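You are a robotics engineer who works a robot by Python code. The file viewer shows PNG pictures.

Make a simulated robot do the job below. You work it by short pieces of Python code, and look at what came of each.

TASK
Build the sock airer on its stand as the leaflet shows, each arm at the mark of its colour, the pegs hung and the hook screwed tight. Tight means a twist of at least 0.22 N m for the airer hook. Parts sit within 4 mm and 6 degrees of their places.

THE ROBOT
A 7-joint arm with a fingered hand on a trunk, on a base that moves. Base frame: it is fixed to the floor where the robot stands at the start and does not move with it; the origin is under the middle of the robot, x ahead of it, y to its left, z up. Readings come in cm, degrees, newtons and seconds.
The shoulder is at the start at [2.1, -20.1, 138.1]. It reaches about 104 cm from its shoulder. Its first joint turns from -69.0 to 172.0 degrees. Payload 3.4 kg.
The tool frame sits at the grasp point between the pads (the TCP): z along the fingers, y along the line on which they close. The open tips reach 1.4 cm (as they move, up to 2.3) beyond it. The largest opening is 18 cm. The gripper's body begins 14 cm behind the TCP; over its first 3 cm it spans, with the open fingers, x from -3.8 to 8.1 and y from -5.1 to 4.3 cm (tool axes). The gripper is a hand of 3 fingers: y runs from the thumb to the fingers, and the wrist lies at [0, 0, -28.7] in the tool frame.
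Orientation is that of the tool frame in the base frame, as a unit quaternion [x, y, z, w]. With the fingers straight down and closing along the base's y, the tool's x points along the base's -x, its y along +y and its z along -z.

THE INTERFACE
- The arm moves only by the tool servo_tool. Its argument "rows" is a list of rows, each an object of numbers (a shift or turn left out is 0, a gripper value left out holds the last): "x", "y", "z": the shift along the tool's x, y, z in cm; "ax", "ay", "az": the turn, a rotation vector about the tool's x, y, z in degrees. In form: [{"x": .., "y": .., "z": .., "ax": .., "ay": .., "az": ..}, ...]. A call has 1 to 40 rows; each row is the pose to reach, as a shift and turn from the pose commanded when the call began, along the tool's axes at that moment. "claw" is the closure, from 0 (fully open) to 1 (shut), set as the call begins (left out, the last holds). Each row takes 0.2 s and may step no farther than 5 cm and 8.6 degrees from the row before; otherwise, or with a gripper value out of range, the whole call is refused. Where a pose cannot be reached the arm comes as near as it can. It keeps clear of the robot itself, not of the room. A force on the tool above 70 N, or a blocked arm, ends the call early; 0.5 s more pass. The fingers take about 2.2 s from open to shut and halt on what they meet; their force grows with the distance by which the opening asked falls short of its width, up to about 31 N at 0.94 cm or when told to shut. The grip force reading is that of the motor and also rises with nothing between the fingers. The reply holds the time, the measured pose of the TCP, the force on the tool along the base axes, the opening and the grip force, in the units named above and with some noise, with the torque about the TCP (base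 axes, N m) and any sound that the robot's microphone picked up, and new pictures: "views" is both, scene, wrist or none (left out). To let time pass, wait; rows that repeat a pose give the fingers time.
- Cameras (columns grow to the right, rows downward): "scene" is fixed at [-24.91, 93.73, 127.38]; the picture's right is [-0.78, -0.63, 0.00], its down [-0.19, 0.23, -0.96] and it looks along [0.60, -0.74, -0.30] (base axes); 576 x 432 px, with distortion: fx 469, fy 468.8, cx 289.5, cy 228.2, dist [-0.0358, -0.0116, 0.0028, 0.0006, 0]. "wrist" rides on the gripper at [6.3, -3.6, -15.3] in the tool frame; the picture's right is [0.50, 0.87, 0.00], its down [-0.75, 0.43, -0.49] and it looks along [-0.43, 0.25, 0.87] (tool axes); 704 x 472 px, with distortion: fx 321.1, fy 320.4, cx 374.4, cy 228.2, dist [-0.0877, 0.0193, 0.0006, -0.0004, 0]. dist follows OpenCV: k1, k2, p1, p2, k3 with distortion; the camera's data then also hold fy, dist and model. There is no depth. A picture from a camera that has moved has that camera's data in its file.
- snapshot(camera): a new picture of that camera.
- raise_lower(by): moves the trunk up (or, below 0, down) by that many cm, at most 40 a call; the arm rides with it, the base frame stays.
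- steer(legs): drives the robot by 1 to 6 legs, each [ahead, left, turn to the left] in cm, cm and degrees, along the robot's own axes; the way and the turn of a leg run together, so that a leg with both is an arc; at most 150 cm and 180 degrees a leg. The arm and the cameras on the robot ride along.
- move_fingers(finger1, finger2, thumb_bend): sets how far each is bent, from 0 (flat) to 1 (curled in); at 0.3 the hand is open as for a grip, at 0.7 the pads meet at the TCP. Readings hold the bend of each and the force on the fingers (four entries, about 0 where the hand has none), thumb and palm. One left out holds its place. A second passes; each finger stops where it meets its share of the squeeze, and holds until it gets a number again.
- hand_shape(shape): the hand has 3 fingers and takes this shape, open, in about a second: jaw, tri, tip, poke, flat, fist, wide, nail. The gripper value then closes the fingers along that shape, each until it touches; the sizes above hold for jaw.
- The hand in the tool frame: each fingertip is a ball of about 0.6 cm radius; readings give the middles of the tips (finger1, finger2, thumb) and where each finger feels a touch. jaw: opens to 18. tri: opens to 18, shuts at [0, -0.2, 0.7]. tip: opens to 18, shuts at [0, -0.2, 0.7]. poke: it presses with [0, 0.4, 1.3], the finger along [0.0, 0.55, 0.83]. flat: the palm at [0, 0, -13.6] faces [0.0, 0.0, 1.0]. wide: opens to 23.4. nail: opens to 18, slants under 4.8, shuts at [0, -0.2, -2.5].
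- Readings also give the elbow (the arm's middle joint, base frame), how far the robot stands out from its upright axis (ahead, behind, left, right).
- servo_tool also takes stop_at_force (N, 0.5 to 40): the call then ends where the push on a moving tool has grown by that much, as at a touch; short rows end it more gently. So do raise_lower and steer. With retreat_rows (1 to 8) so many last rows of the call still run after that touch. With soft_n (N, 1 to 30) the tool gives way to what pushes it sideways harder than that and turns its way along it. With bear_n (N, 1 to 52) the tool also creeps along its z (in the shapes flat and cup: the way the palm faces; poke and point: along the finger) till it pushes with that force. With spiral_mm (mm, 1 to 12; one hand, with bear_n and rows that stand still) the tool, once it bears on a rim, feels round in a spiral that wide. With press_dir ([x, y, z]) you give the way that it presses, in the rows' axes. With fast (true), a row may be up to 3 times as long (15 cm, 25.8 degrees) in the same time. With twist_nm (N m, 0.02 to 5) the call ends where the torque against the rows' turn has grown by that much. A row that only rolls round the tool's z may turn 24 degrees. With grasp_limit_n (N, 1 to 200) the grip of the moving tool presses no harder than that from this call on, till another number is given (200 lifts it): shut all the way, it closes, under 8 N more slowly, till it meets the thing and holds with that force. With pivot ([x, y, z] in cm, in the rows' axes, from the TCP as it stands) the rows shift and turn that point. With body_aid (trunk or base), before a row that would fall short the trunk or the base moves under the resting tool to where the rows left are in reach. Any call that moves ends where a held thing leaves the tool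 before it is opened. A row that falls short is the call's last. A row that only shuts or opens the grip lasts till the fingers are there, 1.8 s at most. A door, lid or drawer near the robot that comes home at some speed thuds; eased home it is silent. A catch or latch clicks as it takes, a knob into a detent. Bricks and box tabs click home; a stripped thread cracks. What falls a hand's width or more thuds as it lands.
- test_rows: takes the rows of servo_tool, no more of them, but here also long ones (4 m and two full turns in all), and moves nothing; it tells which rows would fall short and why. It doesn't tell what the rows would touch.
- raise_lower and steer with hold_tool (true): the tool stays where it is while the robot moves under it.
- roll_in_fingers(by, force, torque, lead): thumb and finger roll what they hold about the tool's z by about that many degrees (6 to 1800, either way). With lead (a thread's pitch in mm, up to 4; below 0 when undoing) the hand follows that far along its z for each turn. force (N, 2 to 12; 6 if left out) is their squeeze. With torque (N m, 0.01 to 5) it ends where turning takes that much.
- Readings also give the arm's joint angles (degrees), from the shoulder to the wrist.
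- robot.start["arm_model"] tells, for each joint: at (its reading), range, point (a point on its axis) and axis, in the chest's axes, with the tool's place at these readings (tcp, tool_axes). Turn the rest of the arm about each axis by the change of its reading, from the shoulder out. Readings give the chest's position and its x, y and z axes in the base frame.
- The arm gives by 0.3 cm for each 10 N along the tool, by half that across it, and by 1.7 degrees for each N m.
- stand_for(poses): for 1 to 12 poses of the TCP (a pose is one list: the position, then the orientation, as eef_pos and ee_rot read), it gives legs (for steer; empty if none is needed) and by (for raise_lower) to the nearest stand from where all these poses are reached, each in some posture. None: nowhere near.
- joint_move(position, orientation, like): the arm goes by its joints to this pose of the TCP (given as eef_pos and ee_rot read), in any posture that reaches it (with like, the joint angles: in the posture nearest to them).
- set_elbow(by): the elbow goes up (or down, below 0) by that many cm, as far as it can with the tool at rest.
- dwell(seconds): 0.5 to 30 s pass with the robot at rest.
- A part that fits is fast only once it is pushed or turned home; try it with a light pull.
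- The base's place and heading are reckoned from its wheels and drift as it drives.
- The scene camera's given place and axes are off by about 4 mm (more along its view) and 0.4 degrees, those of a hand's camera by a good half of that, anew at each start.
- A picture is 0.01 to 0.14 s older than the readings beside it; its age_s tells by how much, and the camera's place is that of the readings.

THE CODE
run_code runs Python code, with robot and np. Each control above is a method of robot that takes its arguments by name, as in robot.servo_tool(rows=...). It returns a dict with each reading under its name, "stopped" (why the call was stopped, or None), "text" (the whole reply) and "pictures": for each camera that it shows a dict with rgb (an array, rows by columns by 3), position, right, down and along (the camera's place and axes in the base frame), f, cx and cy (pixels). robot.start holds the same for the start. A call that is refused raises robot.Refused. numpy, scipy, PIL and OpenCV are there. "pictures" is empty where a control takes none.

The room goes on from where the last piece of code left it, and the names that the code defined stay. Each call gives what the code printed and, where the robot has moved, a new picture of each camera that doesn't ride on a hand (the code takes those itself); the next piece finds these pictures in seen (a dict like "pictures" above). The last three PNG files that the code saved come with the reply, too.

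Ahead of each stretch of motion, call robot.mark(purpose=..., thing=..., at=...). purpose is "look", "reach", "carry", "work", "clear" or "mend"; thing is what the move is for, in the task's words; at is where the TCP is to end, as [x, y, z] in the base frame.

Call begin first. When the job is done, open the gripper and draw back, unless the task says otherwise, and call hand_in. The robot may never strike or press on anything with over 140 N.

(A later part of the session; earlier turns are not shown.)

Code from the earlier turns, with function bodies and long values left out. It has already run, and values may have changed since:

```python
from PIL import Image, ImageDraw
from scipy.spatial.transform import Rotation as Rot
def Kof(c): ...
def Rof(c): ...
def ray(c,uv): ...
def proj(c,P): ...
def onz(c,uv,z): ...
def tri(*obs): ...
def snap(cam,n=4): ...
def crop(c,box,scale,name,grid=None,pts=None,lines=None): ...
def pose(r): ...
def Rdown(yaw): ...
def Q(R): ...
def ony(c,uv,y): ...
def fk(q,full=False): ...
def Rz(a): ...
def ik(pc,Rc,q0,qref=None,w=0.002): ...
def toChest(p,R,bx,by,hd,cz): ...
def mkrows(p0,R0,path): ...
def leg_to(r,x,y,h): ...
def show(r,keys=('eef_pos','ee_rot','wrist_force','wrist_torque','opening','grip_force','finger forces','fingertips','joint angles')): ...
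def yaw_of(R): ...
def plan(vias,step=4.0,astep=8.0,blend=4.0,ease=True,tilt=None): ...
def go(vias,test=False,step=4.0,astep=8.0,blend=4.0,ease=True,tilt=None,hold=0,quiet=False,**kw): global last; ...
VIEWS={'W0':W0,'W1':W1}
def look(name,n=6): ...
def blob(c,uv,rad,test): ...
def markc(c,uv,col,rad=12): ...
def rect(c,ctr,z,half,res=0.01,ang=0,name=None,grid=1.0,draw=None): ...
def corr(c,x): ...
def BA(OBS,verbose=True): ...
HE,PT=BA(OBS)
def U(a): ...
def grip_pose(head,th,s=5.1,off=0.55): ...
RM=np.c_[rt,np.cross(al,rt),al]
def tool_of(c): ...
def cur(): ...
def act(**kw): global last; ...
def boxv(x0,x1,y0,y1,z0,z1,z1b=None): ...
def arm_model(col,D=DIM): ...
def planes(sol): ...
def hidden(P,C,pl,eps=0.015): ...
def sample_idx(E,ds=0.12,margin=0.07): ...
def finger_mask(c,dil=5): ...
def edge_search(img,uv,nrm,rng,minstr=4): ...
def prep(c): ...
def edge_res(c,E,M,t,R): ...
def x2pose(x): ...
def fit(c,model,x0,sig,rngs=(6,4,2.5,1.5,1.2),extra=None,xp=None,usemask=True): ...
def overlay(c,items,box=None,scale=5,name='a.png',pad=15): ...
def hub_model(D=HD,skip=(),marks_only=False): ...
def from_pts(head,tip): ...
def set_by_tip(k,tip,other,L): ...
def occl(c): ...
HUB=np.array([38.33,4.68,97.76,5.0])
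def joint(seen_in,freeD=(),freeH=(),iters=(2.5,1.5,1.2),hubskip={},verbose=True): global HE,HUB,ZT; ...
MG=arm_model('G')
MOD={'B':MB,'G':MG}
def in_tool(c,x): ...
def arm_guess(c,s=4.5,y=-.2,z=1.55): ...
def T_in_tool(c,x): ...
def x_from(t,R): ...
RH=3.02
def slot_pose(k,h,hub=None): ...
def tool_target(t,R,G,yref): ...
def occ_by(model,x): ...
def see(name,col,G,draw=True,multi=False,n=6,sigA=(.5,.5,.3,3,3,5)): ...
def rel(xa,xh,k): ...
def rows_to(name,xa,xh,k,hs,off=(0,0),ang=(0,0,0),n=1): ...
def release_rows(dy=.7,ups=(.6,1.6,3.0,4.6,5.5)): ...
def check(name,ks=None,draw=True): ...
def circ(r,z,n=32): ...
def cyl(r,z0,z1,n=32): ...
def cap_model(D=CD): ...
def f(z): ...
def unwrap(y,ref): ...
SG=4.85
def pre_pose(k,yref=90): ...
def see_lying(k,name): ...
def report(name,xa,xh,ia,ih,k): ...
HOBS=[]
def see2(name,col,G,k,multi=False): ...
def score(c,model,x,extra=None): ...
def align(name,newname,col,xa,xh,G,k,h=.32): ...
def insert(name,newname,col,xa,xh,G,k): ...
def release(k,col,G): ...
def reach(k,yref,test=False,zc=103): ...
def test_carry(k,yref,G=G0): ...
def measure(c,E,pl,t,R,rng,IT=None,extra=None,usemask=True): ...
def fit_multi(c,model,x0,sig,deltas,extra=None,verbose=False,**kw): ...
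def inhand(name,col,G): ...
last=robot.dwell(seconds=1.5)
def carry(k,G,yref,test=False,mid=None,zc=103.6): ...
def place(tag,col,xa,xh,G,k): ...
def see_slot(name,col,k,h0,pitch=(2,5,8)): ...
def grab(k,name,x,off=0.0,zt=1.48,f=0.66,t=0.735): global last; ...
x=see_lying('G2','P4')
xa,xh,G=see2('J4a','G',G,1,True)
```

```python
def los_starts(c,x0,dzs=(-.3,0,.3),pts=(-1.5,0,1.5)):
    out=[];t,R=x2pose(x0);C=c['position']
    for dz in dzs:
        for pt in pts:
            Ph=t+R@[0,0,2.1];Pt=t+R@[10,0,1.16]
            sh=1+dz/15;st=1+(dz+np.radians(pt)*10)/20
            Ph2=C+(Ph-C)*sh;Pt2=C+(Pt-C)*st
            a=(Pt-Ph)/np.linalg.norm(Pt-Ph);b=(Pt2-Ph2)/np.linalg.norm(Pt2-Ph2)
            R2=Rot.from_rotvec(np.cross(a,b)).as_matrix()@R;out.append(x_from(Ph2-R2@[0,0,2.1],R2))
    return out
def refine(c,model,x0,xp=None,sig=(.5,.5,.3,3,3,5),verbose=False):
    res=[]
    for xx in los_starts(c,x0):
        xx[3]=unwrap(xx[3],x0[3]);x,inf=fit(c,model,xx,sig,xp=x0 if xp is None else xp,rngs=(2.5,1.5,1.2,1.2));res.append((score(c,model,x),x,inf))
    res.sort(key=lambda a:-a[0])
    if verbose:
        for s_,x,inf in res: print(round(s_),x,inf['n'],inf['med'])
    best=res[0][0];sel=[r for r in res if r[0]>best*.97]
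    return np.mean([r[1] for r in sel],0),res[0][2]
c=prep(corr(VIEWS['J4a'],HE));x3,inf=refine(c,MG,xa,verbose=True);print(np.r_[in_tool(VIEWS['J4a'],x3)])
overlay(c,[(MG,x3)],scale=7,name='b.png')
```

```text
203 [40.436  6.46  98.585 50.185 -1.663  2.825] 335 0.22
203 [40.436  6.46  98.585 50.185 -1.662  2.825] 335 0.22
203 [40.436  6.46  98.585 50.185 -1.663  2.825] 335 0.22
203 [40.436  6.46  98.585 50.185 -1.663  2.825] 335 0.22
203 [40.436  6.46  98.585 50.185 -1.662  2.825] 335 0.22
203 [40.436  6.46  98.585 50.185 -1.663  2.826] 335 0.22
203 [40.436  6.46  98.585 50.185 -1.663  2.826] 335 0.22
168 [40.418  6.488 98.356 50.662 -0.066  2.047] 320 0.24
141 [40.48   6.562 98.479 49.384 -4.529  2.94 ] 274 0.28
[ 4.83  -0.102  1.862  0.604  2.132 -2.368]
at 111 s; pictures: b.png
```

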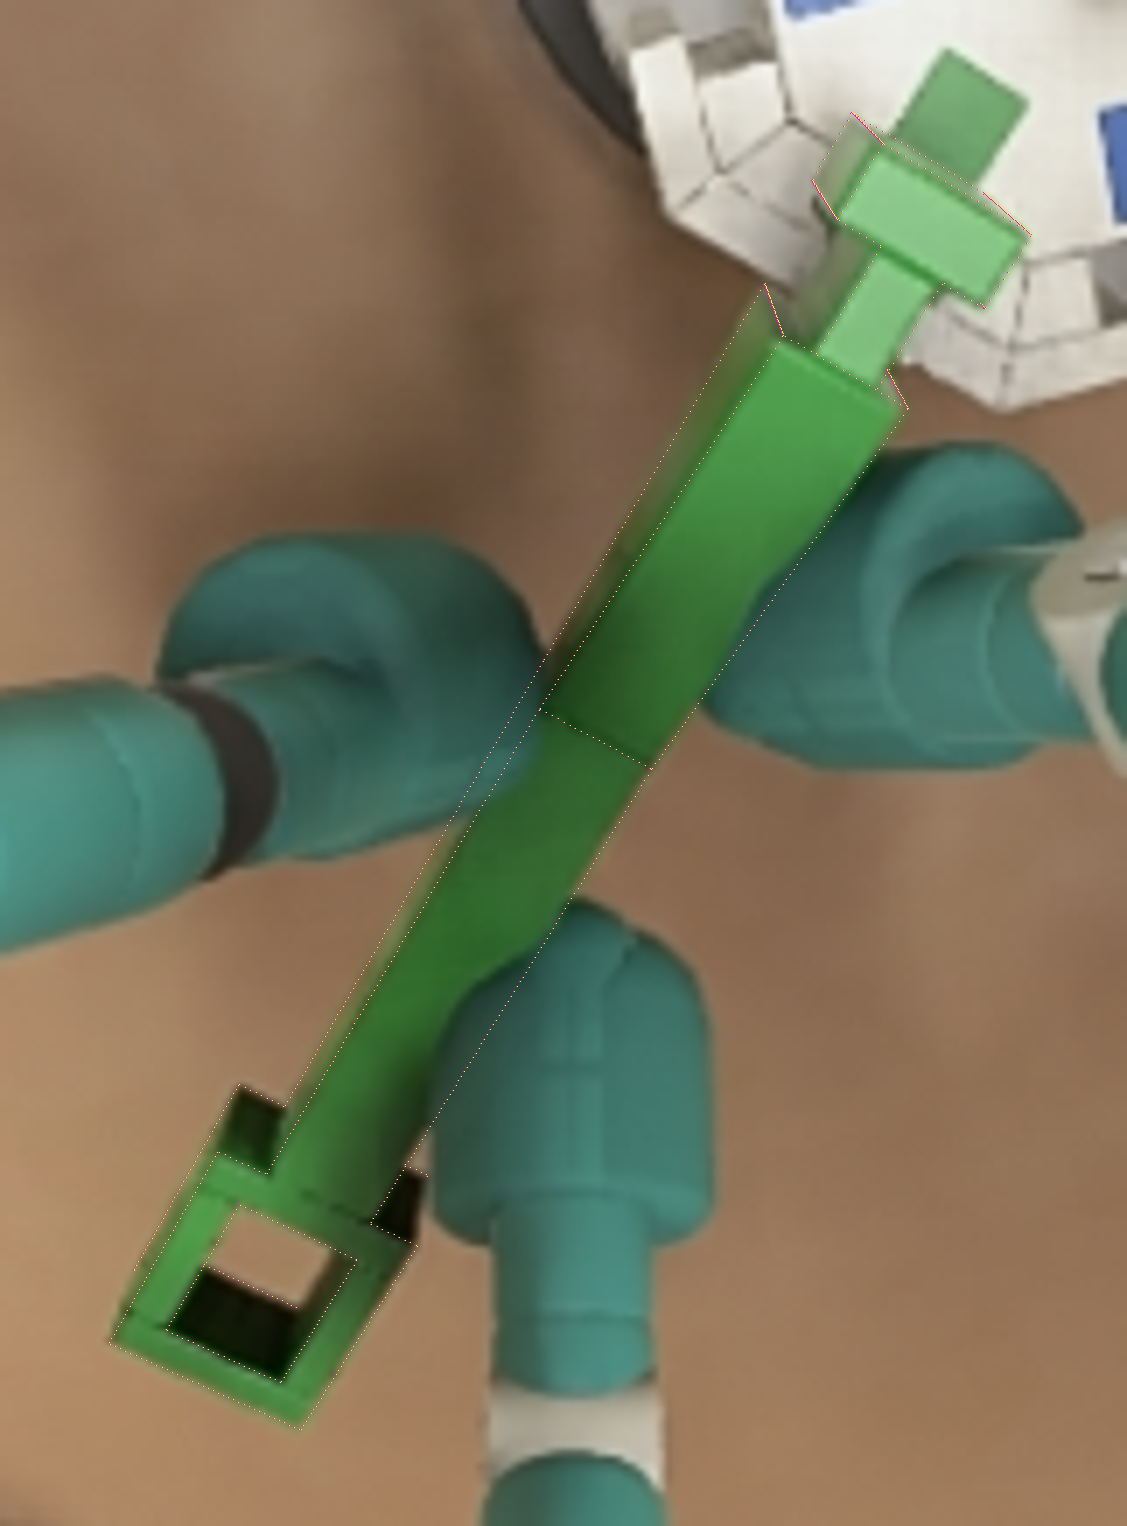

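```python
def rows_to(name,xa,xh,k,hs,off=(0,0),ang=(0,0,0),Gi=None):
    p,R=tool_of(VIEWS[name]);Gi=T_in_tool(VIEWS[name],xa) if Gi is None else Gi;th,Rh=x2pose(xh);Rs=Rh@Rz(45*k);path=[]
    Rw=Rs@Rot.from_euler('ZYX',ang,degrees=True).as_matrix()
    for h in hs:
        t=th+Rs@[RH+off[0],off[1],h];Rt=Rw@Gi[1].T;path.append((t-Rt@Gi[0],Rt))
    return mkrows(p,R,path)
def enter(name,newname,col,xa,xh,G,k):
    r_=rel(xa,xh,k)
    p,R=tool_of(VIEWS[name]);robot.mark(purpose='work',thing='arm: slide its root down the slot',at=(p-[0,0,r_[2]+2.2]).tolist())
    hs=[h for h in[.3,.2,.1,0,-.12,-.3,-.55] if h<r_[2]+.02]
    act(rows=rows_to(name,xa,xh,k,hs),stop_at_force=2.5)
    return see2(newname,col,G,k,True)
def seat(name,newname,col,xa,xh,G,k,Gfree,off=(0,0)):
    r_=rel(xa,xh,k);hs=[h for h in[-.6,-.8,-1.1,-1.45,-1.75,-2.0,-2.15,-2.3] if h<r_[2]+.02]
    act(rows=rows_to(name,xa,xh,k,hs,off=off,Gi=Gfree),stop_at_force=3)
    return see2(newname,col,G,k,True)
def place(tag,col,xa,xh,G,k):
    global GF
    n=tag+'a'
    xa,xh,G=align(n,tag+'b',col,xa,xh,G,k);n=tag+'b'
    if abs(rel(xa,xh,k)[:2]).max()>.06:
        xa,xh,G=align(n,tag+'c',col,xa,xh,G,k,h=.18);n=tag+'c'
    if abs(rel(xa,xh,k)[:2]).max()>.12: print('not aligned');return xa,xh,G,n
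    GF=G
    xa,xh,G=enter(n,tag+'d',col,xa,xh,G,k);n=tag+'d';r_=rel(xa,xh,k)
    if last['stopped'] or r_[2]>-.35 or abs(r_[4])>2 or abs(r_[5])>2.5: print('check entry');return xa,xh,G,n
    xa,xh,G=seat(n,tag+'e',col,xa,xh,G,k,GF);return xa,xh,G,tag+'e'
xa,xh,G,n=place('J4','G',xa,xh,G,1)
```

```text
J4b hub [38.598  4.756 97.802  4.794] fit 318 0.26 443 0.16 | rel [ 0.074 -0.064  0.279  0.393 -0.248  0.618] | tool [ 4.838 -0.122  1.831  0.73   2.015 -2.767]
J4c hub [38.536  4.588 97.691  4.791] fit 321 0.26 435 0.18 | rel [-0.079  0.045  0.271 -0.044  0.693  0.222] | tool [ 4.851 -0.124  1.77   0.74   1.73  -2.944]
stopped: None | eef_pos: [43.56, 10.89, 98.76] | ee_rot: [-0.414, 0.91, -0.029, -0.001] | wrist_force: [-0.8, -0.8, 0.1] | wrist_torque: [-0.01, 0.05, -0.05] | opening: 0.86 | grip_force: 12.2 | finger forces: [6.8, 5.9, 0.1, 0.0, 11.9, 0.0] | fingertips: [[1.55, 0.82, 0.76], [-1.62, 0.79, 0.7], [-0.05, -0.9, 0.88]] | joint angles: [65.0, 62.0, -75.2, 113.1, 73.7, -90.0, -73.9]
J4d hub [38.571  4.701 97.728  4.857] fit 341 0.21 425 0.16 | rel [-0.052 -0.059 -0.236 -0.596  1.471  1.096] | tool [ 4.964 -0.105  1.452  0.306 -0.093 -3.965]
check entry
at 115 s; pictures: scene, a.png
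```

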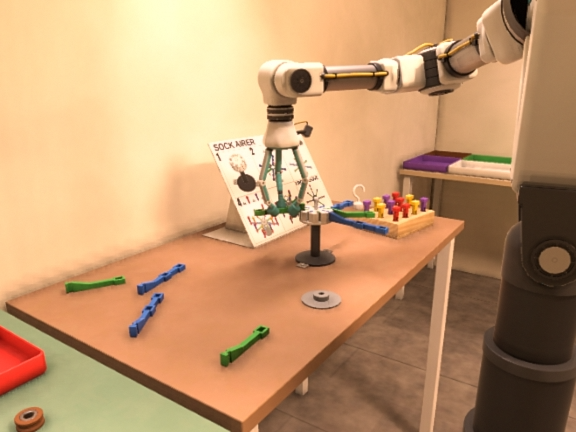

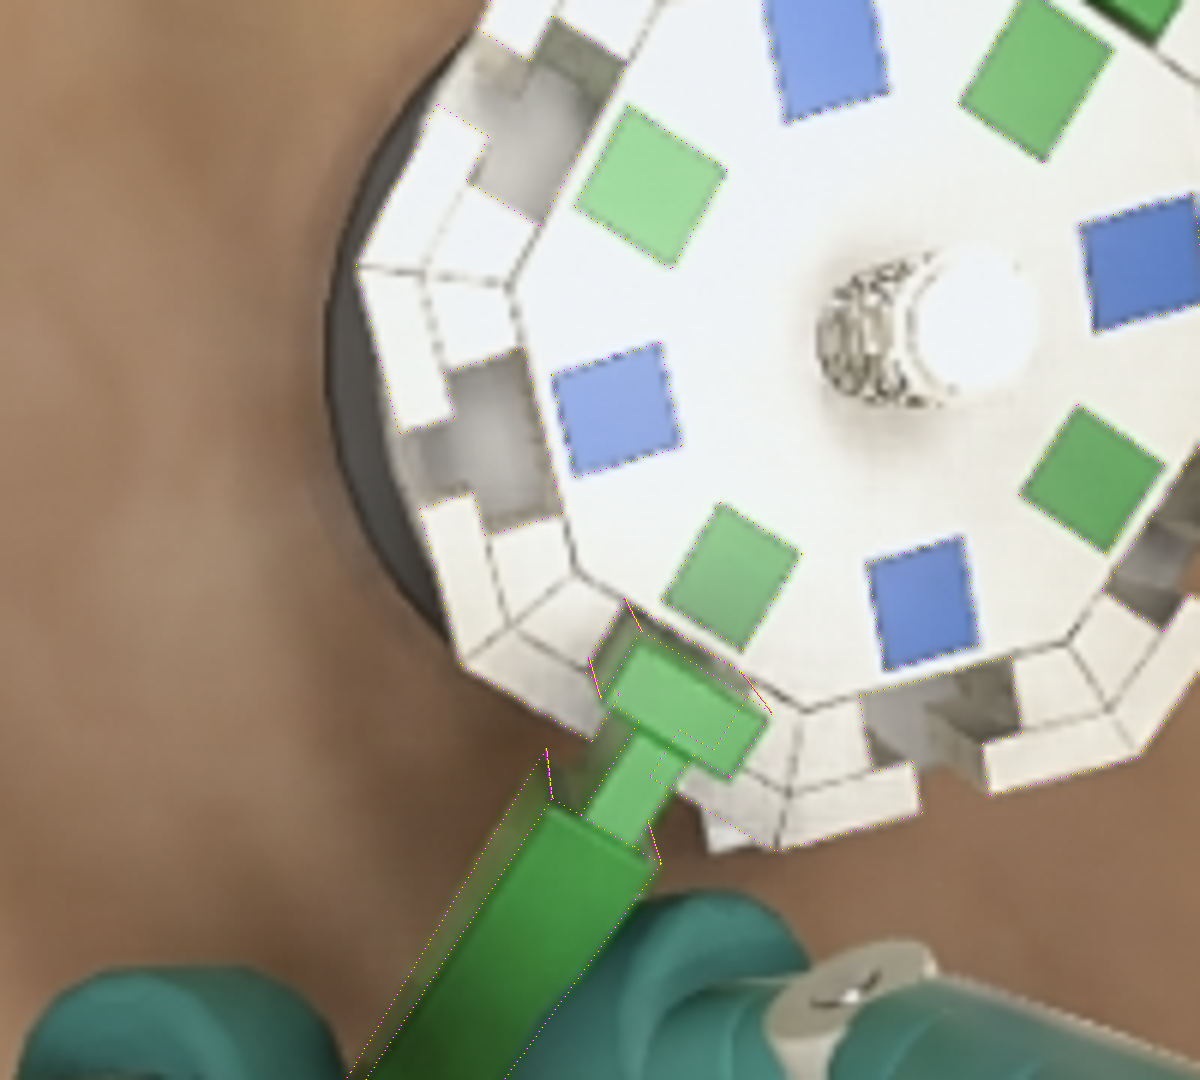

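```python
box=(375,85,465,165)
a=crop(VIEWS['J4c'],box,9,None,grid=10);b=crop(VIEWS['J4d'],box,9,None,grid=10)
im=Image.new('RGB',(1630,720));im.paste(a,(0,0));im.paste(b,(820,0));im.save('a.png')
S2=snap('scene',12);crop(S2,(250,185,340,235),16,'b.png',grid=10)
c=prep(corr(VIEWS['J4d'],HE));x3,inf=refine(c,MG,xa,verbose=True);print(rel(x3,xh,1),np.r_[in_tool(VIEWS['J4d'],x3)])
```

```text
200 [40.528  6.927 97.511 49.268  1.554  1.045] 343 0.21
200 [40.528  6.927 97.511 49.267  1.555  1.053] 343 0.21
200 [40.528  6.927 97.511 49.267  1.554  1.052] 343 0.21
200 [40.528  6.927 97.511 49.267  1.554  1.053] 343 0.21
200 [40.528  6.927 97.512 49.269  1.556  1.075] 343 0.21
200 [40.528  6.927 97.512 49.269  1.556  1.075] 343 0.21
200 [40.528  6.927 97.511 49.269  1.556  1.075] 343 0.21
155 [40.525  6.918 97.49  49.697  3.987  0.683] 328 0.29
144 [40.554  6.903 97.856 48.981  0.83   1.495] 289 0.29
[-0.057 -0.061 -0.216 -0.588  1.545  1.126] [ 4.969 -0.108  1.433  0.318 -0.167 -3.995]
at 115 s; pictures: a.png, b.png
```

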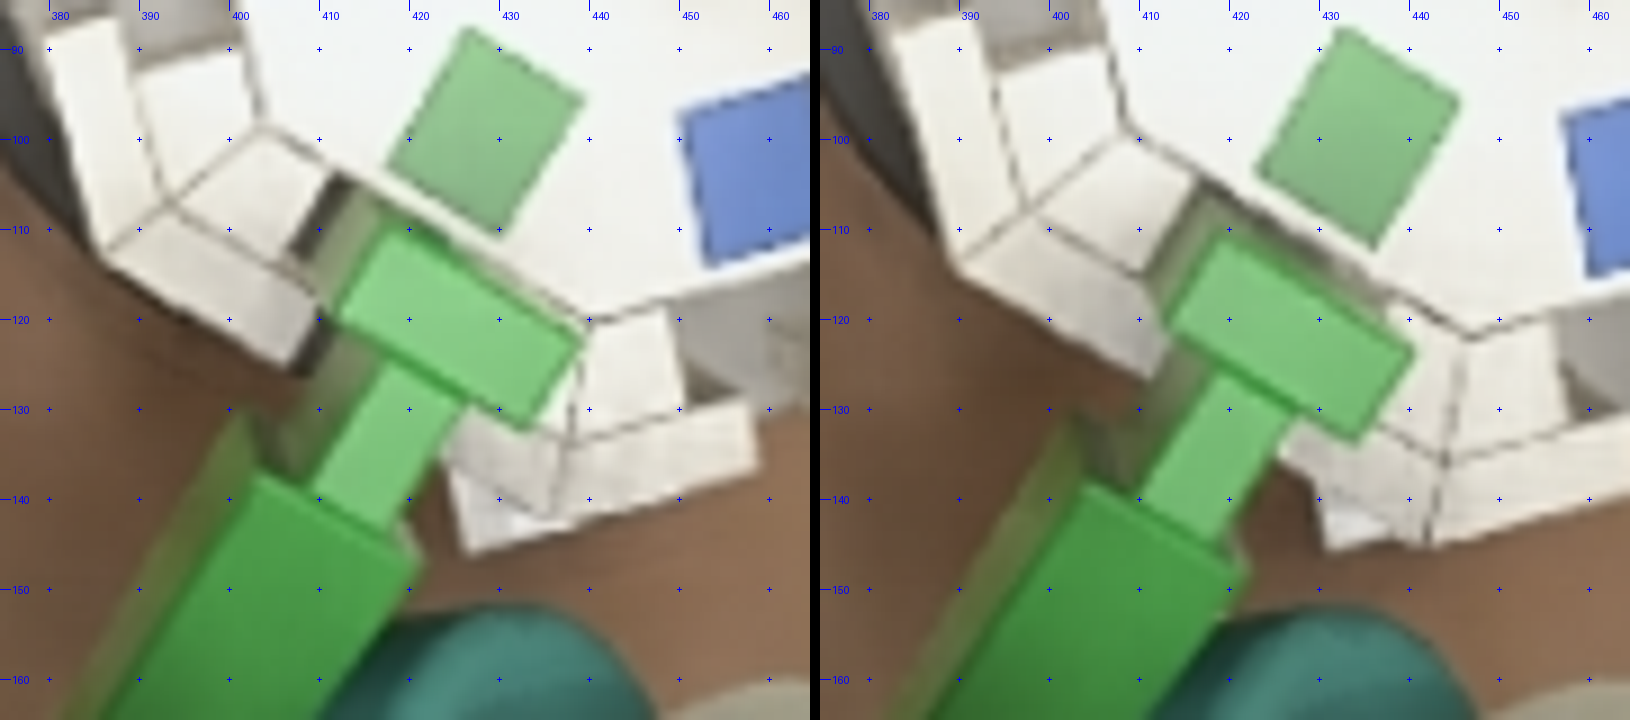

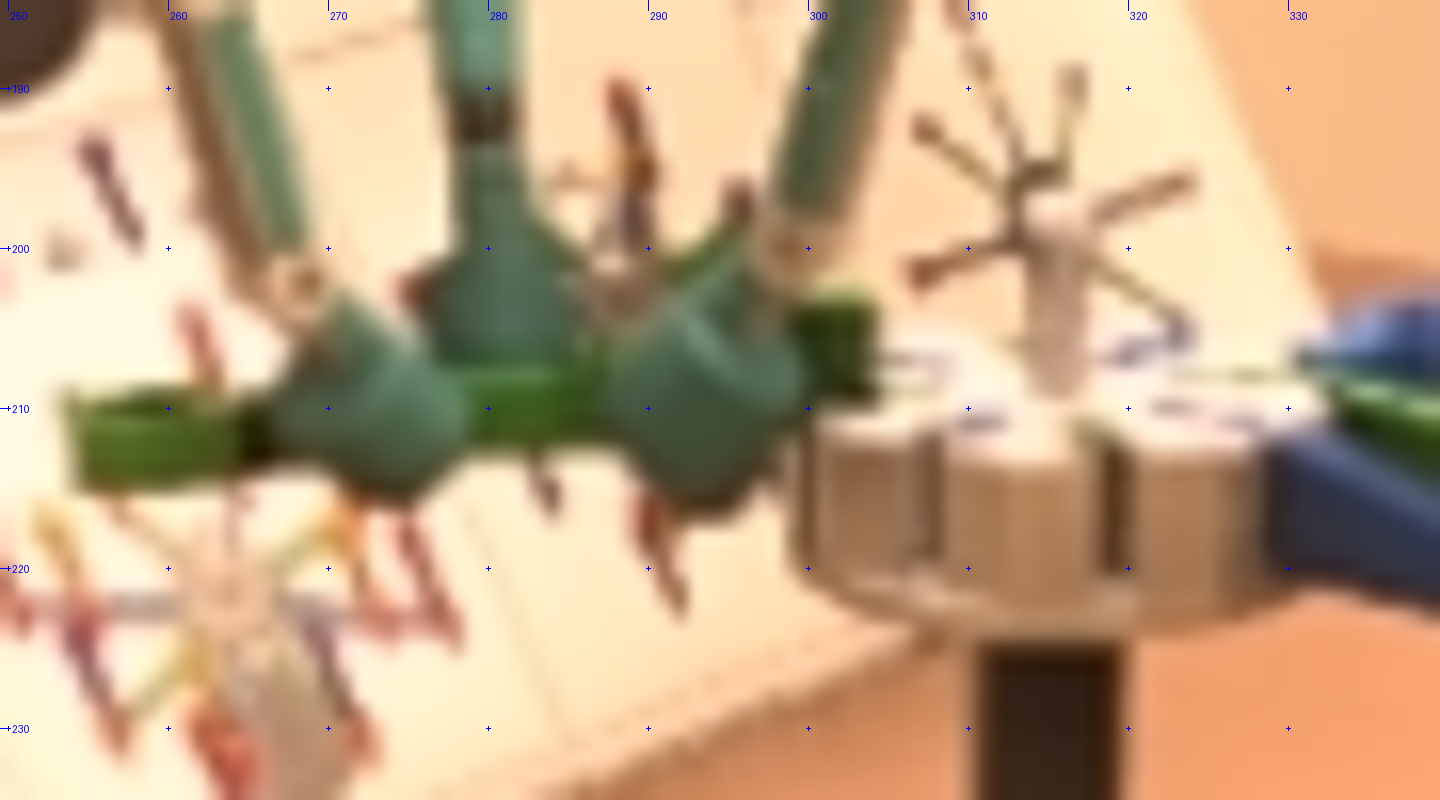

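```python
def avgG(Gs): return np.mean([g[0] for g in Gs],0),Rot.from_matrix([g[1] for g in Gs]).mean().as_matrix()
Gm=avgG([GF,GF,G])
rows=rows_to('J4d',xa,xh,1,[-.55,-.8,-1.1,-1.45,-1.75,-2.0,-2.15,-2.3],off=(0,.02),Gi=Gm);print(rows[0],rows[-1])
act(rows=rows,stop_at_force=3)
xa,xh,G=see2('J4e','G',G,1,True)
```

```text
{'x': 0.02583064356478792, 'y': 0.1393350952891171, 'z': 0.07285997687126634, 'ax': 0.42771150008159187, 'ay': -0.2880351457889404, 'az': -0.22654706363947394} {'x': -0.01578599054415439, 'y': 0.2271190797639799, 'z': 1.820161332629677, 'ax': 0.42771150008159187, 'ay': -0.2880351457889404, 'az': -0.22654706363947394}
stopped: None | eef_pos: [43.37, 10.92, 97.09] | ee_rot: [-0.414, 0.91, -0.032, 0.003] | wrist_force: [-0.6, -1.4, 1.5] | wrist_torque: [-0.07, 0.01, 0.0] | opening: 0.86 | grip_force: 11.7 | finger forces: [6.0, 6.1, 0.1, 0.0, 12.4, 0.0] | fingertips: [[1.55, 0.82, 0.76], [-1.62, 0.79, 0.7], [-0.02, -0.95, 0.88]] | joint angles: [63.4, 61.8, -76.0, 113.0, 71.5, -88.2, -73.4]
J4e hub [38.496  4.719 97.663  4.791] fit 321 0.2 402 0.16 | rel [-0.12  -0.094 -1.812  0.574  1.535  0.378] | tool [ 5.032 -0.277  1.326  1.536 -0.295 -3.779]
at 117 s; pictures: scene, a.png
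```

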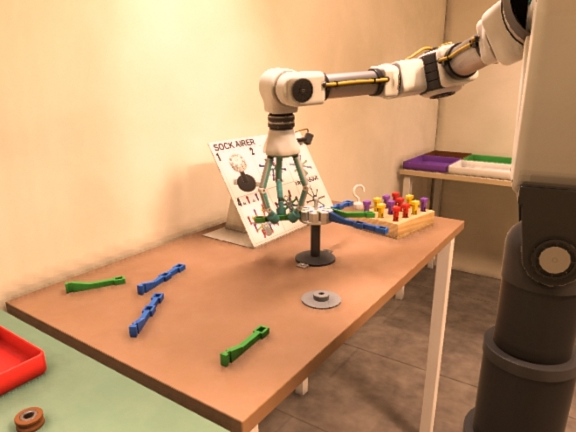

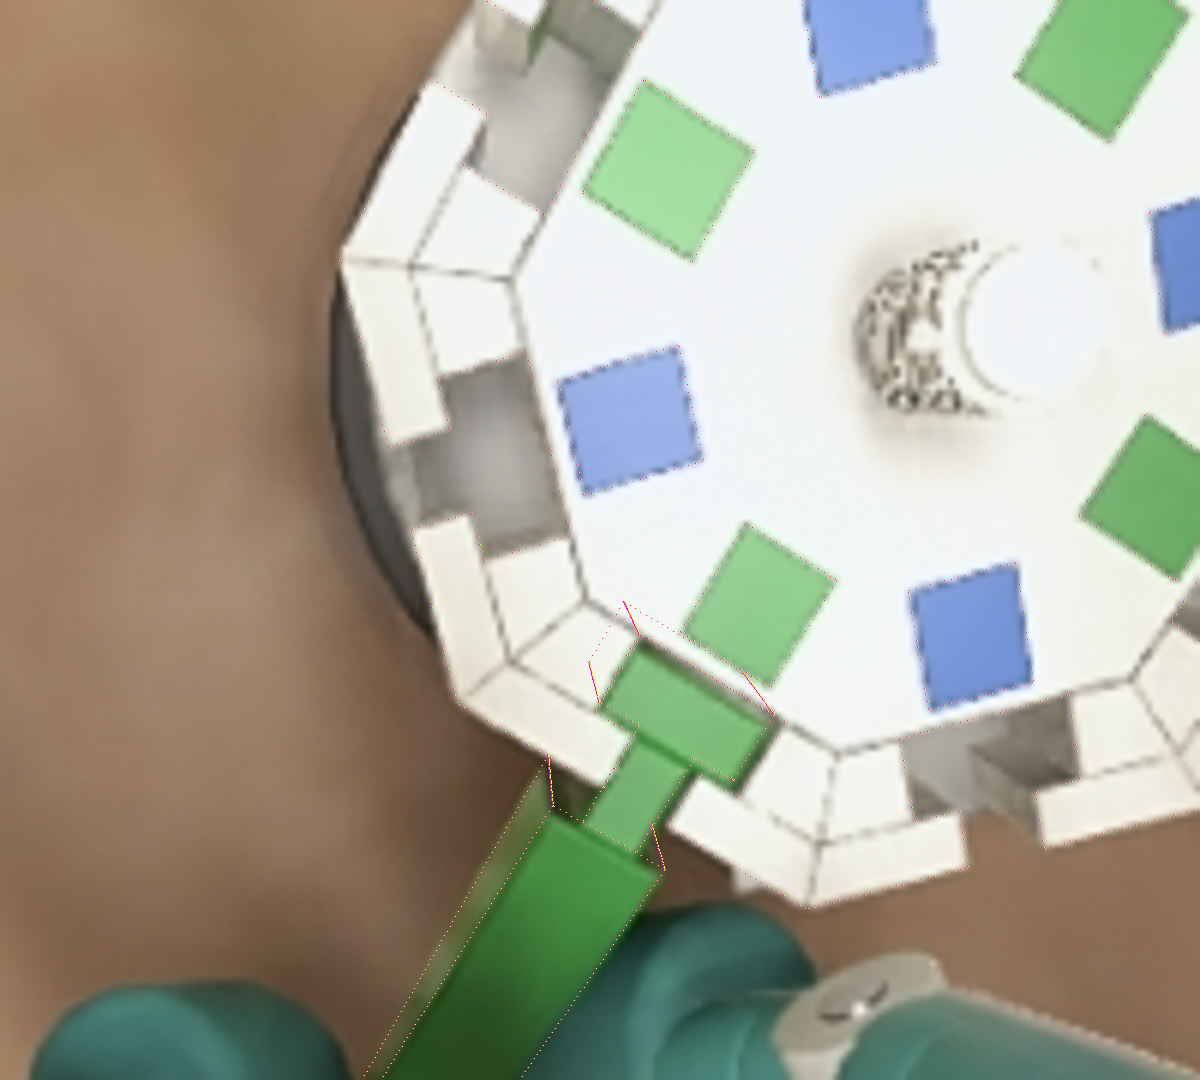

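```python
release(1,'G',G);check('C4',[1])
S2=snap('scene',12);crop(S2,(245,185,395,245),10,'b.png',grid=10)
```

```text
stopped: None | eef_pos: [43.13, 11.13, 101.42] | ee_rot: [-0.414, 0.91, -0.032, 0.004] | wrist_force: [-0.2, -0.7, -0.1] | wrist_torque: [0.02, 0.02, 0.02] | opening: 3.1 | grip_force: 0.1 | finger forces: [0.1, 0.0, 0.1, 0.0, 0.0, 0.0] | fingertips: [[1.89, 1.12, 0.68], [-1.89, 1.09, 0.67], [-0.01, -2.21, 0.65]] | joint angles: [68.8, 63.2, -75.7, 115.9, 76.1, -92.1, -72.3]
hub [38.499  4.69  97.796  4.777  0.05  -0.033] 444 0.13
1 rel [ 0.023 -0.004 -2.389  0.067  1.717  0.399] 369 0.18
at 119 s; pictures: scene, a.png, b.png
```

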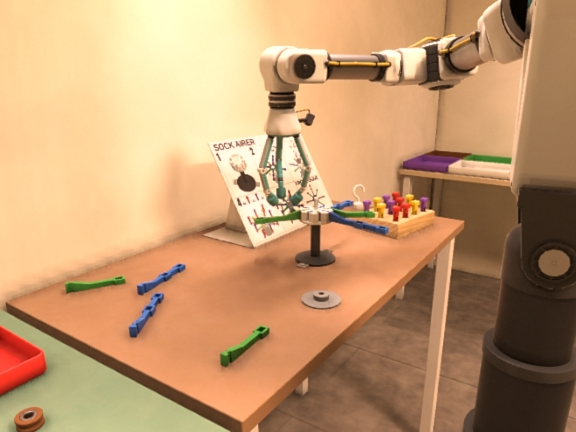

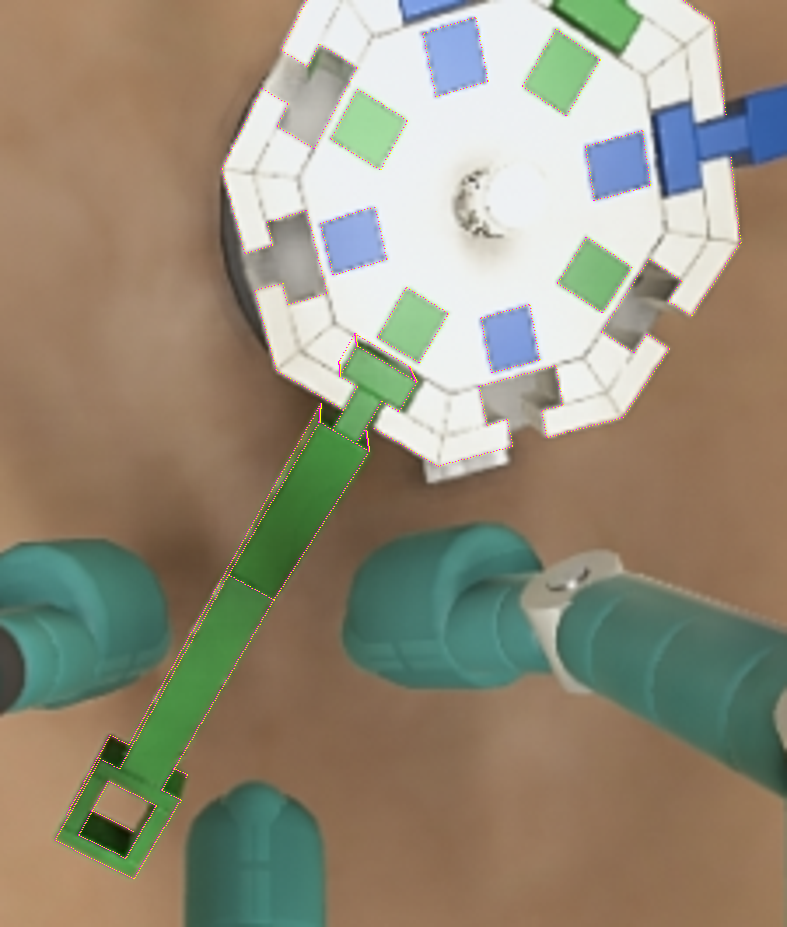

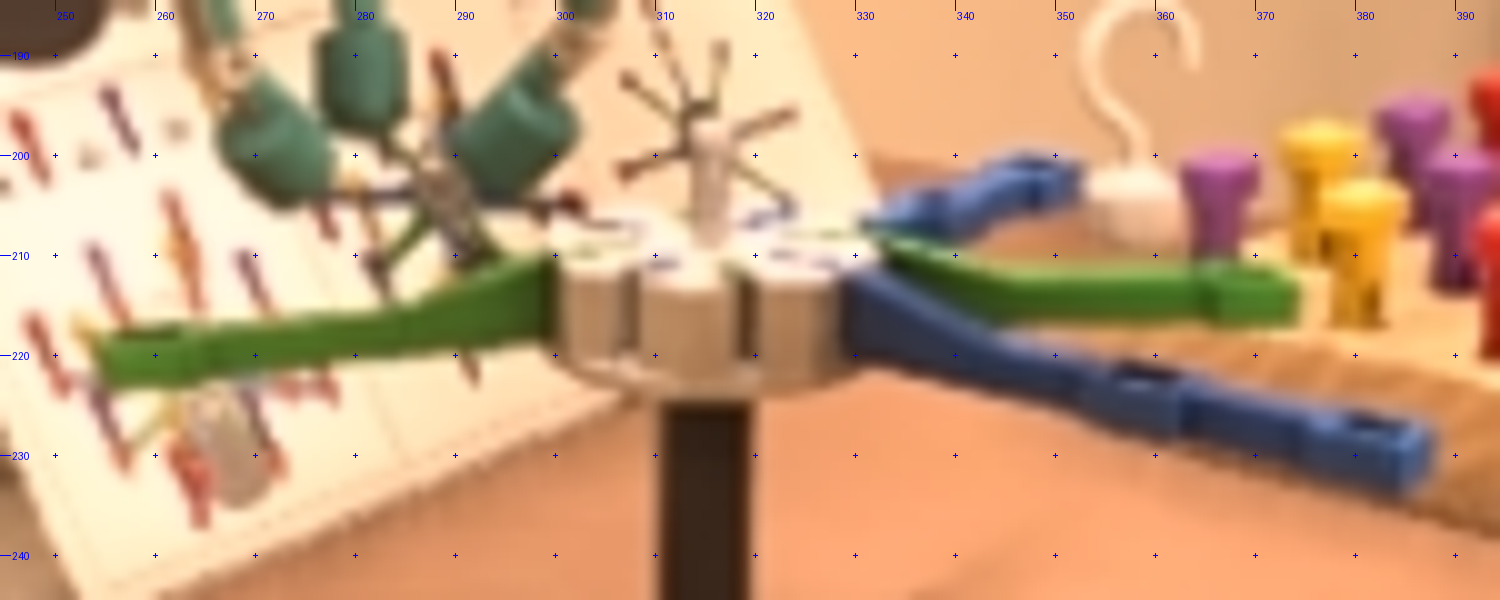

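```python
A=[];b=[]
for n_,xh_ in HOBS:
    R=tool_of(VIEWS[n_])[1];A.append(np.c_[np.eye(2),-R[:2,:2]]);b.append(xh_[:2])
sol=np.linalg.lstsq(np.vstack(A),np.concatenate(b),rcond=None)[0];print(sol)
HE[:3]+=RM.T@[sol[2],sol[3],0];HUB[:2]=sol[:2];HUB[3]=4.81;HOBS=[];print(HE,HUB)
reach('B3',127);x=see_lying('B3','P5')
```

```text
[38.418  4.642  0.113  0.061]
[ 0.038 -0.034 -0.029 -0.137 -0.07   0.094] [38.418  4.642 97.73   4.81 ]
stopped: None | eef_pos: [44.35, 50.57, 89.47] | ee_rot: [0.442, 0.897, -0.003, -0.003] | wrist_force: [-0.5, 0.5, 0.2] | wrist_torque: [0.0, -0.01, -0.01] | opening: 3.1 | grip_force: 0.1 | finger forces: [0.0, 0.0, 0.1, 0.1, 0.1, 0.1] | fingertips: [[1.89, 1.12, 0.68], [-1.89, 1.09, 0.67], [-0.01, -2.21, 0.65]] | joint angles: [63.5, 6.7, -77.7, 68.5, 62.5, -88.4, 37.1]
B3 lying [ 41.329  54.071  85.079 -52.775  -0.193   0.024] 526 0.15 in tool (array([ 4.75 , -0.358,  4.503]), np.float64(-0.4228818338699312), np.float64(0.29682162675103263), np.float64(-0.46868518542141185))
at 123 s; pictures: scene, a.png
```

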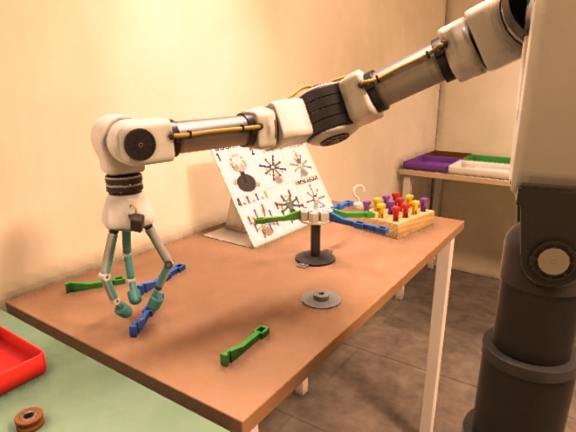

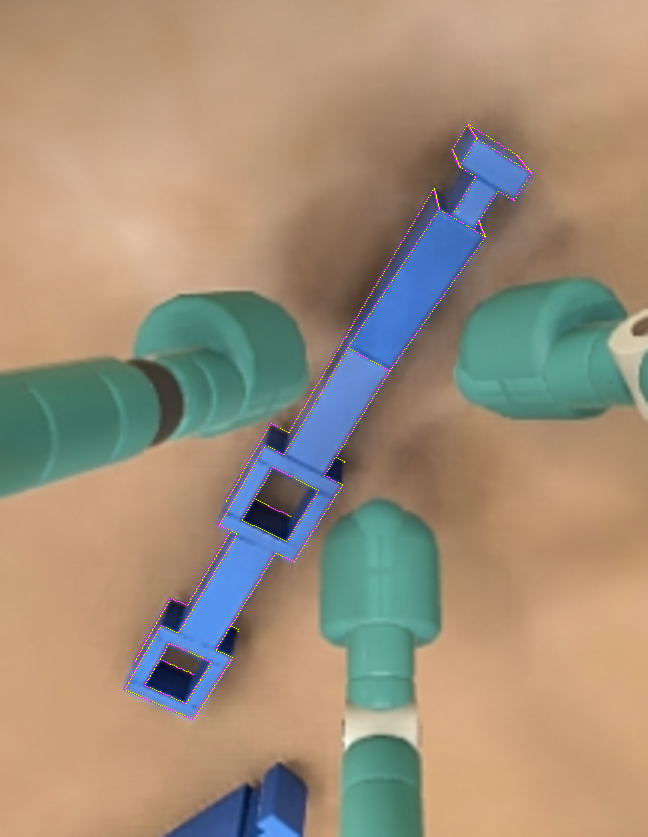

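```python
SG=4.92
G=grab('B3','P5',x,off=-.03,f=0.66,t=0.735)
carry(2,G,275,test=True)
```

```text
stopped: None | eef_pos: [44.01, 50.28, 86.55] | ee_rot: [0.446, 0.895, 0.001, 0.0] | wrist_force: [-0.3, 0.4, 0.1] | wrist_torque: [0.01, 0.0, -0.01] | opening: 3.1 | grip_force: 0.1 | finger forces: [0.0, 0.0, 0.0, 0.0, 0.0, 0.1] | fingertips: [[1.89, 1.12, 0.68], [-1.89, 1.09, 0.67], [-0.01, -2.21, 0.65]] | joint angles: [61.1, 7.0, -78.5, 68.3, 60.3, -85.7, 37.5]
before closing [ 4.594  0.042  1.606 -0.785  0.249  0.226] 571 0.11
stopped: None | eef_pos: [44.01, 50.28, 86.59] | ee_rot: [0.446, 0.895, 0.001, 0.0] | wrist_force: [0.5, 0.4, 1.1] | wrist_torque: [-0.03, 0.03, 0.01] | opening: 0.72 | grip_force: 12.3 | finger forces: [6.6, 6.4, 0.1, 0.0, 12.8, 0.1] | fingertips: [[1.34, 0.64, 0.8], [-1.28, 0.78, 0.79], [0.02, -1.06, 0.8]] | joint angles: [61.1, 7.0, -78.5, 68.2, 60.3, -85.8, 37.5]
[[1.35, 0.3, 0.77], [-1.25, 0.38, 0.78], [0.0, -0.6, 0.79]] [0.66, 0.66, 0.69]
held [ 4.72  -0.298  1.679  2.463  0.335  0.063] 502 0.12
[ 37.675  12.364 100.581] 272.34706797860287 [-0.049  0.337  0.   ]
22 rows: every row is in reach
at 127 s; pictures: scene, b.png
```

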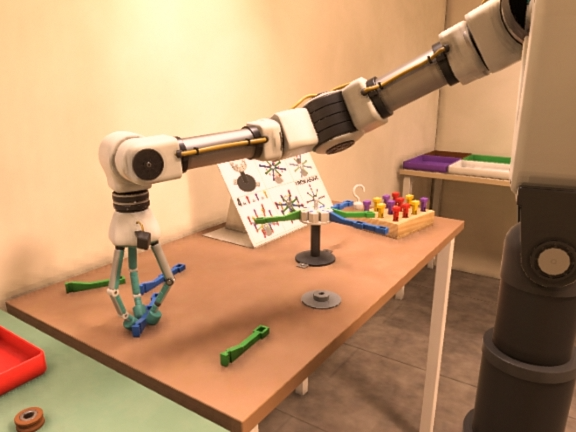

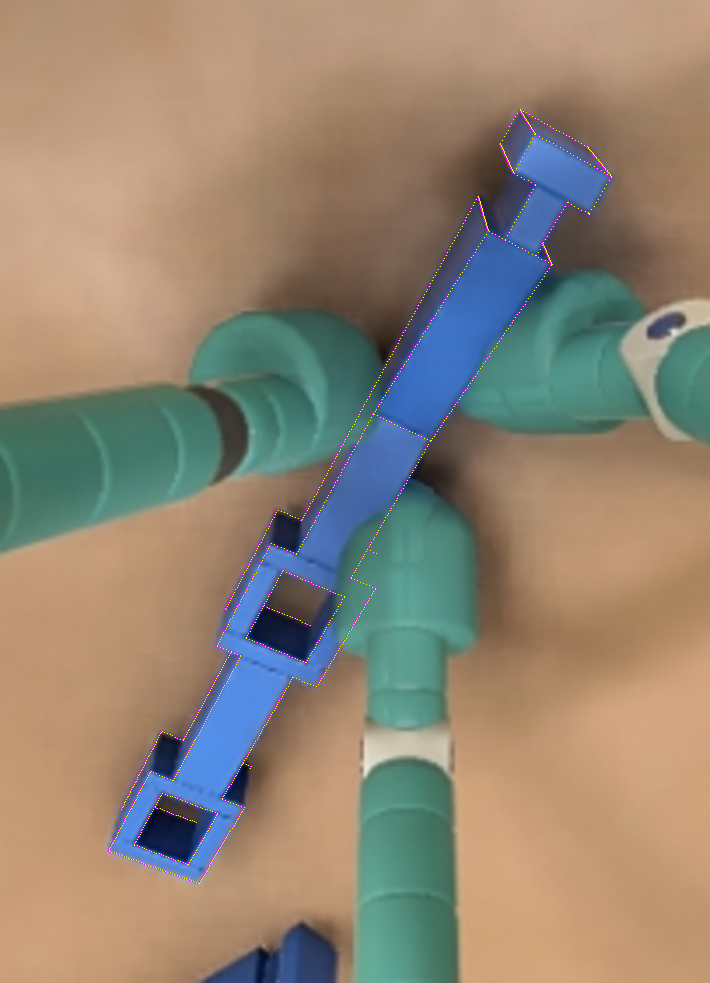

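```python
carry(2,G,275)
xa,xh,G=see2('J5a','B',G,2,True)
if abs(rel(xa,xh,2)[:2]).max()<.7: xa,xh,G,n=place('J5','B',xa,xh,G,2)
```

```text
[ 37.675  12.364 100.581] 272.34706797860287 [-0.049  0.337  0.   ]
stopped: None | eef_pos: [37.77, 12.25, 100.61] | ee_rot: [0.723, -0.691, 0.003, 0.004] | wrist_force: [0.3, -0.6, 0.0] | wrist_torque: [-0.06, 0.02, 0.01] | opening: 0.71 | grip_force: 12.4 | finger forces: [6.1, 6.1, 0.0, 0.1, 12.5, 0.0] | fingertips: [[1.42, 0.55, 0.82], [-1.19, 0.75, 0.72], [0.02, -1.06, 0.8]] | joint angles: [65.6, 67.1, -75.7, 124.2, 77.0, -89.0, -111.2]
J5a hub [38.373  4.614 97.721  4.718] fit 469 0.2 341 0.14 | rel [-0.298 -0.282  1.425  1.617  0.677  3.312] | tool [ 4.811 -0.459  1.506  3.899 -0.164 -3.233]
J5b hub [38.447  4.632 97.775  4.773] fit 450 0.19 340 0.17 | rel [ 0.084 -0.03   0.216 -0.275 -0.418 -0.218] | tool [ 4.784 -0.449  1.584  3.925  0.06  -3.327]
J5c hub [38.389  4.718 97.709  4.844] fit 455 0.18 332 0.14 | rel [-0.074  0.011  0.218  0.152  0.265  0.206] | tool [ 4.827 -0.465  1.475  3.954 -0.237 -3.505]
stopped: None | eef_pos: [37.4, 12.42, 98.69] | ee_rot: [0.713, -0.7, 0.021, -0.024] | wrist_force: [0.2, -1.7, 0.3] | wrist_torque: [0.01, 0.0, 0.0] | opening: 0.71 | grip_force: 12.4 | finger forces: [6.2, 6.3, 0.0, 0.0, 12.6, 0.0] | fingertips: [[1.48, 0.71, 0.82], [-1.19, 0.75, 0.72], [0.02, -1.06, 0.8]] | joint angles: [62.4, 68.4, -76.9, 126.9, 70.6, -84.6, -107.7]
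J5d hub [38.344  4.754 97.763  4.863] fit 463 0.2 334 0.14 | rel [-0.018 -0.024 -0.439  0.18   0.812 -0.171] | tool [ 4.862 -0.488  1.401  3.984 -0.892 -3.439]
stopped: None | eef_pos: [37.42, 12.53, 96.99] | ee_rot: [0.711, -0.703, 0.017, -0.023] | wrist_force: [-1.4, -1.4, 1.8] | wrist_torque: [-0.07, -0.02, -0.01] | opening: 0.71 | grip_force: 12.7 | finger forces: [6.5, 6.5, 0.1, 0.0, 12.6, 0.0] | fingertips: [[1.48, 0.71, 0.82], [-1.21, 0.77, 0.69], [0.0, -1.11, 0.8]] | joint angles: [60.9, 68.0, -77.5, 125.7, 69.5, -83.0, -107.6]
J5e hub [38.418  4.632 97.734  4.731] fit 462 0.19 330 0.15 | rel [ 0.021 -0.028 -2.114  0.073  0.737  0.182] | tool [ 4.841 -0.523  1.458  4.394 -1.101 -3.469]
at 137 s; pictures: scene, a.png
```

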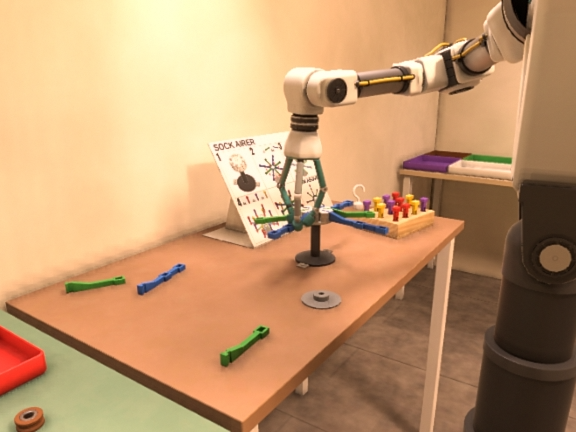

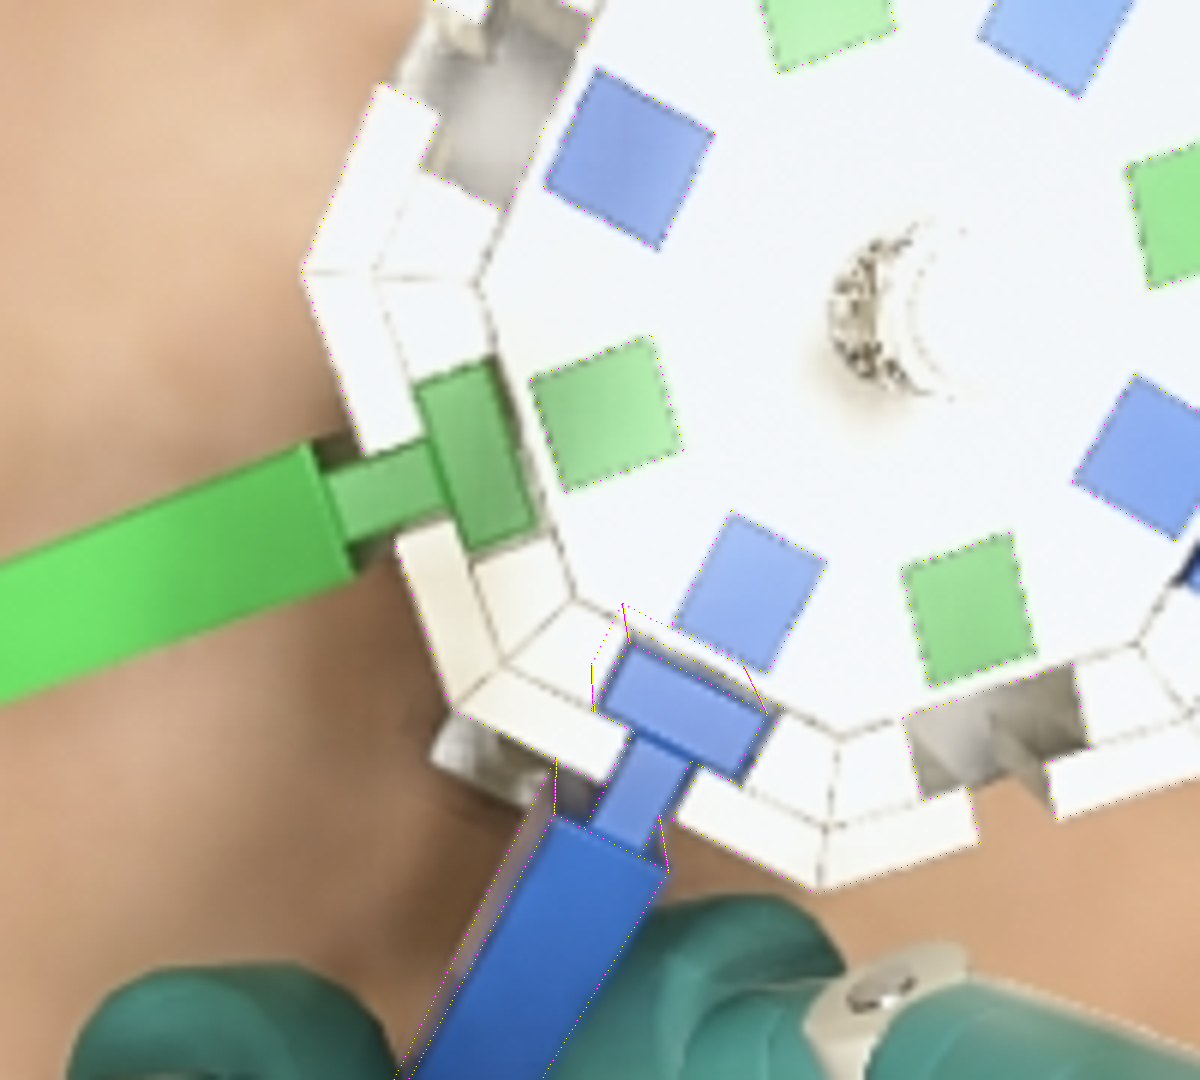

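```python
release(2,'B',G);check('C5',[2])
reach('G1',100,test=True)
```

```text
stopped: None | eef_pos: [37.26, 12.61, 101.39] | ee_rot: [0.711, -0.703, 0.016, -0.024] | wrist_force: [-0.1, 0.2, 0.6] | wrist_torque: [0.03, -0.02, -0.03] | opening: 2.94 | grip_force: 0.0 | finger forces: [0.1, 0.0, 0.0, 0.1, 0.0, 0.0] | fingertips: [[1.9, 1.11, 0.62], [-1.91, 1.13, 0.84], [0.02, -2.2, 0.85]] | joint angles: [64.2, 69.1, -74.3, 128.3, 74.5, -87.4, -107.3]
hub [38.405  4.622 97.68   4.814  0.016 -0.066] 350 0.13
2 rel [-0.036 -0.015 -2.152 -0.029  2.614 -0.462] 508 0.15
24 rows: every row is in reach
at 140 s; pictures: scene, a.png
```

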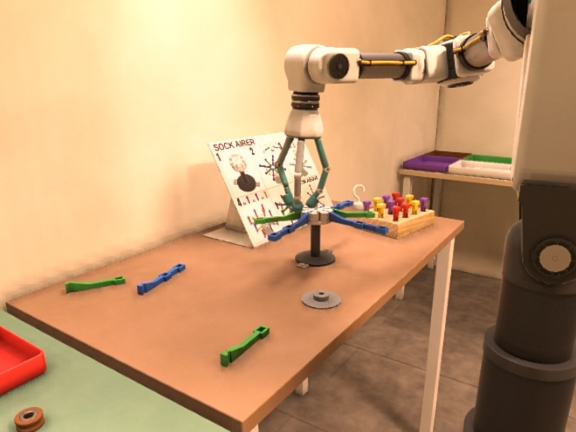

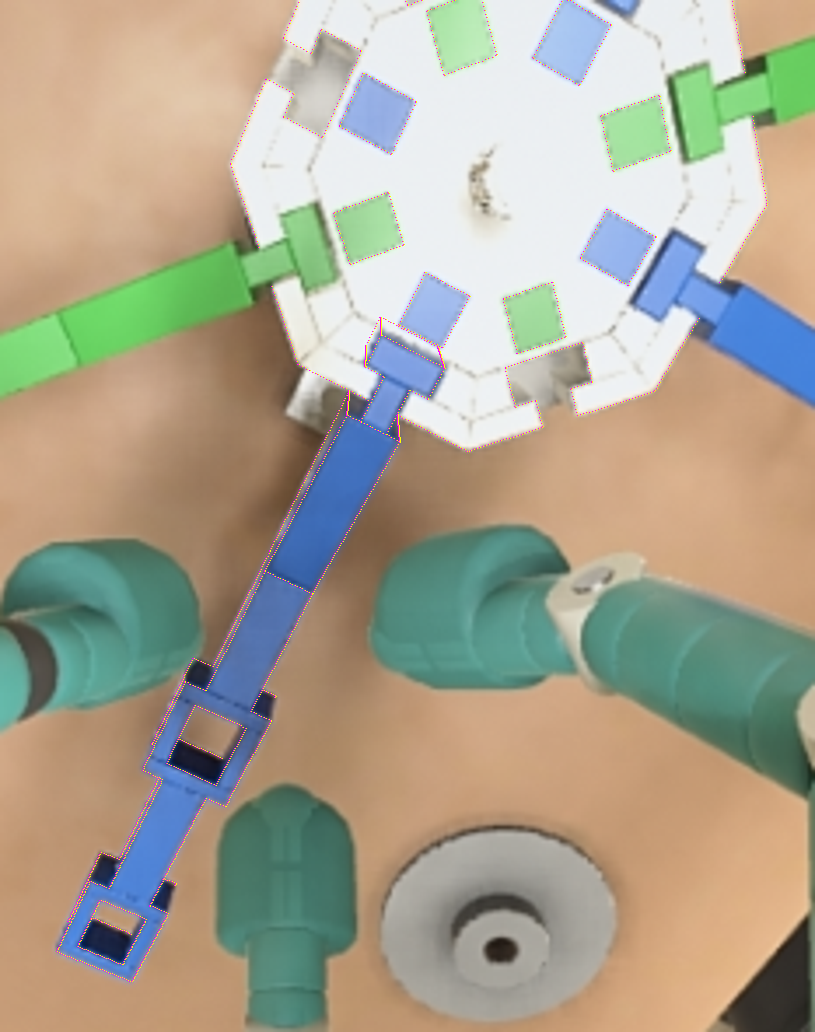

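```python
reach('G1',100);x=see_lying('G1','P6')
test_carry(3,320)
```

```text
stopped: None | eef_pos: [23.68, 45.13, 89.68] | ee_rot: [0.644, 0.765, -0.001, 0.003] | wrist_force: [0.3, 0.1, -0.2] | wrist_torque: [0.01, -0.04, 0.0] | opening: 2.94 | grip_force: 0.0 | finger forces: [0.0, 0.0, 0.1, 0.0, 0.0, 0.0] | fingertips: [[1.9, 1.11, 0.62], [-1.91, 1.13, 0.84], [0.02, -2.2, 0.85]] | joint angles: [52.7, 20.7, -82.7, 114.9, 55.0, -98.3, 94.7]
G1 lying [ 22.793  50.275  85.041 -80.559  -0.042  -0.144] 410 0.14 in tool (array([ 5.244, -0.025,  4.726]), np.float64(-0.41702007559201826), np.float64(-0.23256923430227988), np.float64(0.3394278241247992))
30 rows: would fall short: row 25, 26, 27, 28, 29, 30 (row 25: joint 6, 7 at its end (1 is at the shoulder); short by 0.2 cm and 69.0 degrees; another posture of the arm reaches the last pose; with body_aid the robot looks for a place from which the rows are in reach)
at 146 s; pictures: scene, a.png
```

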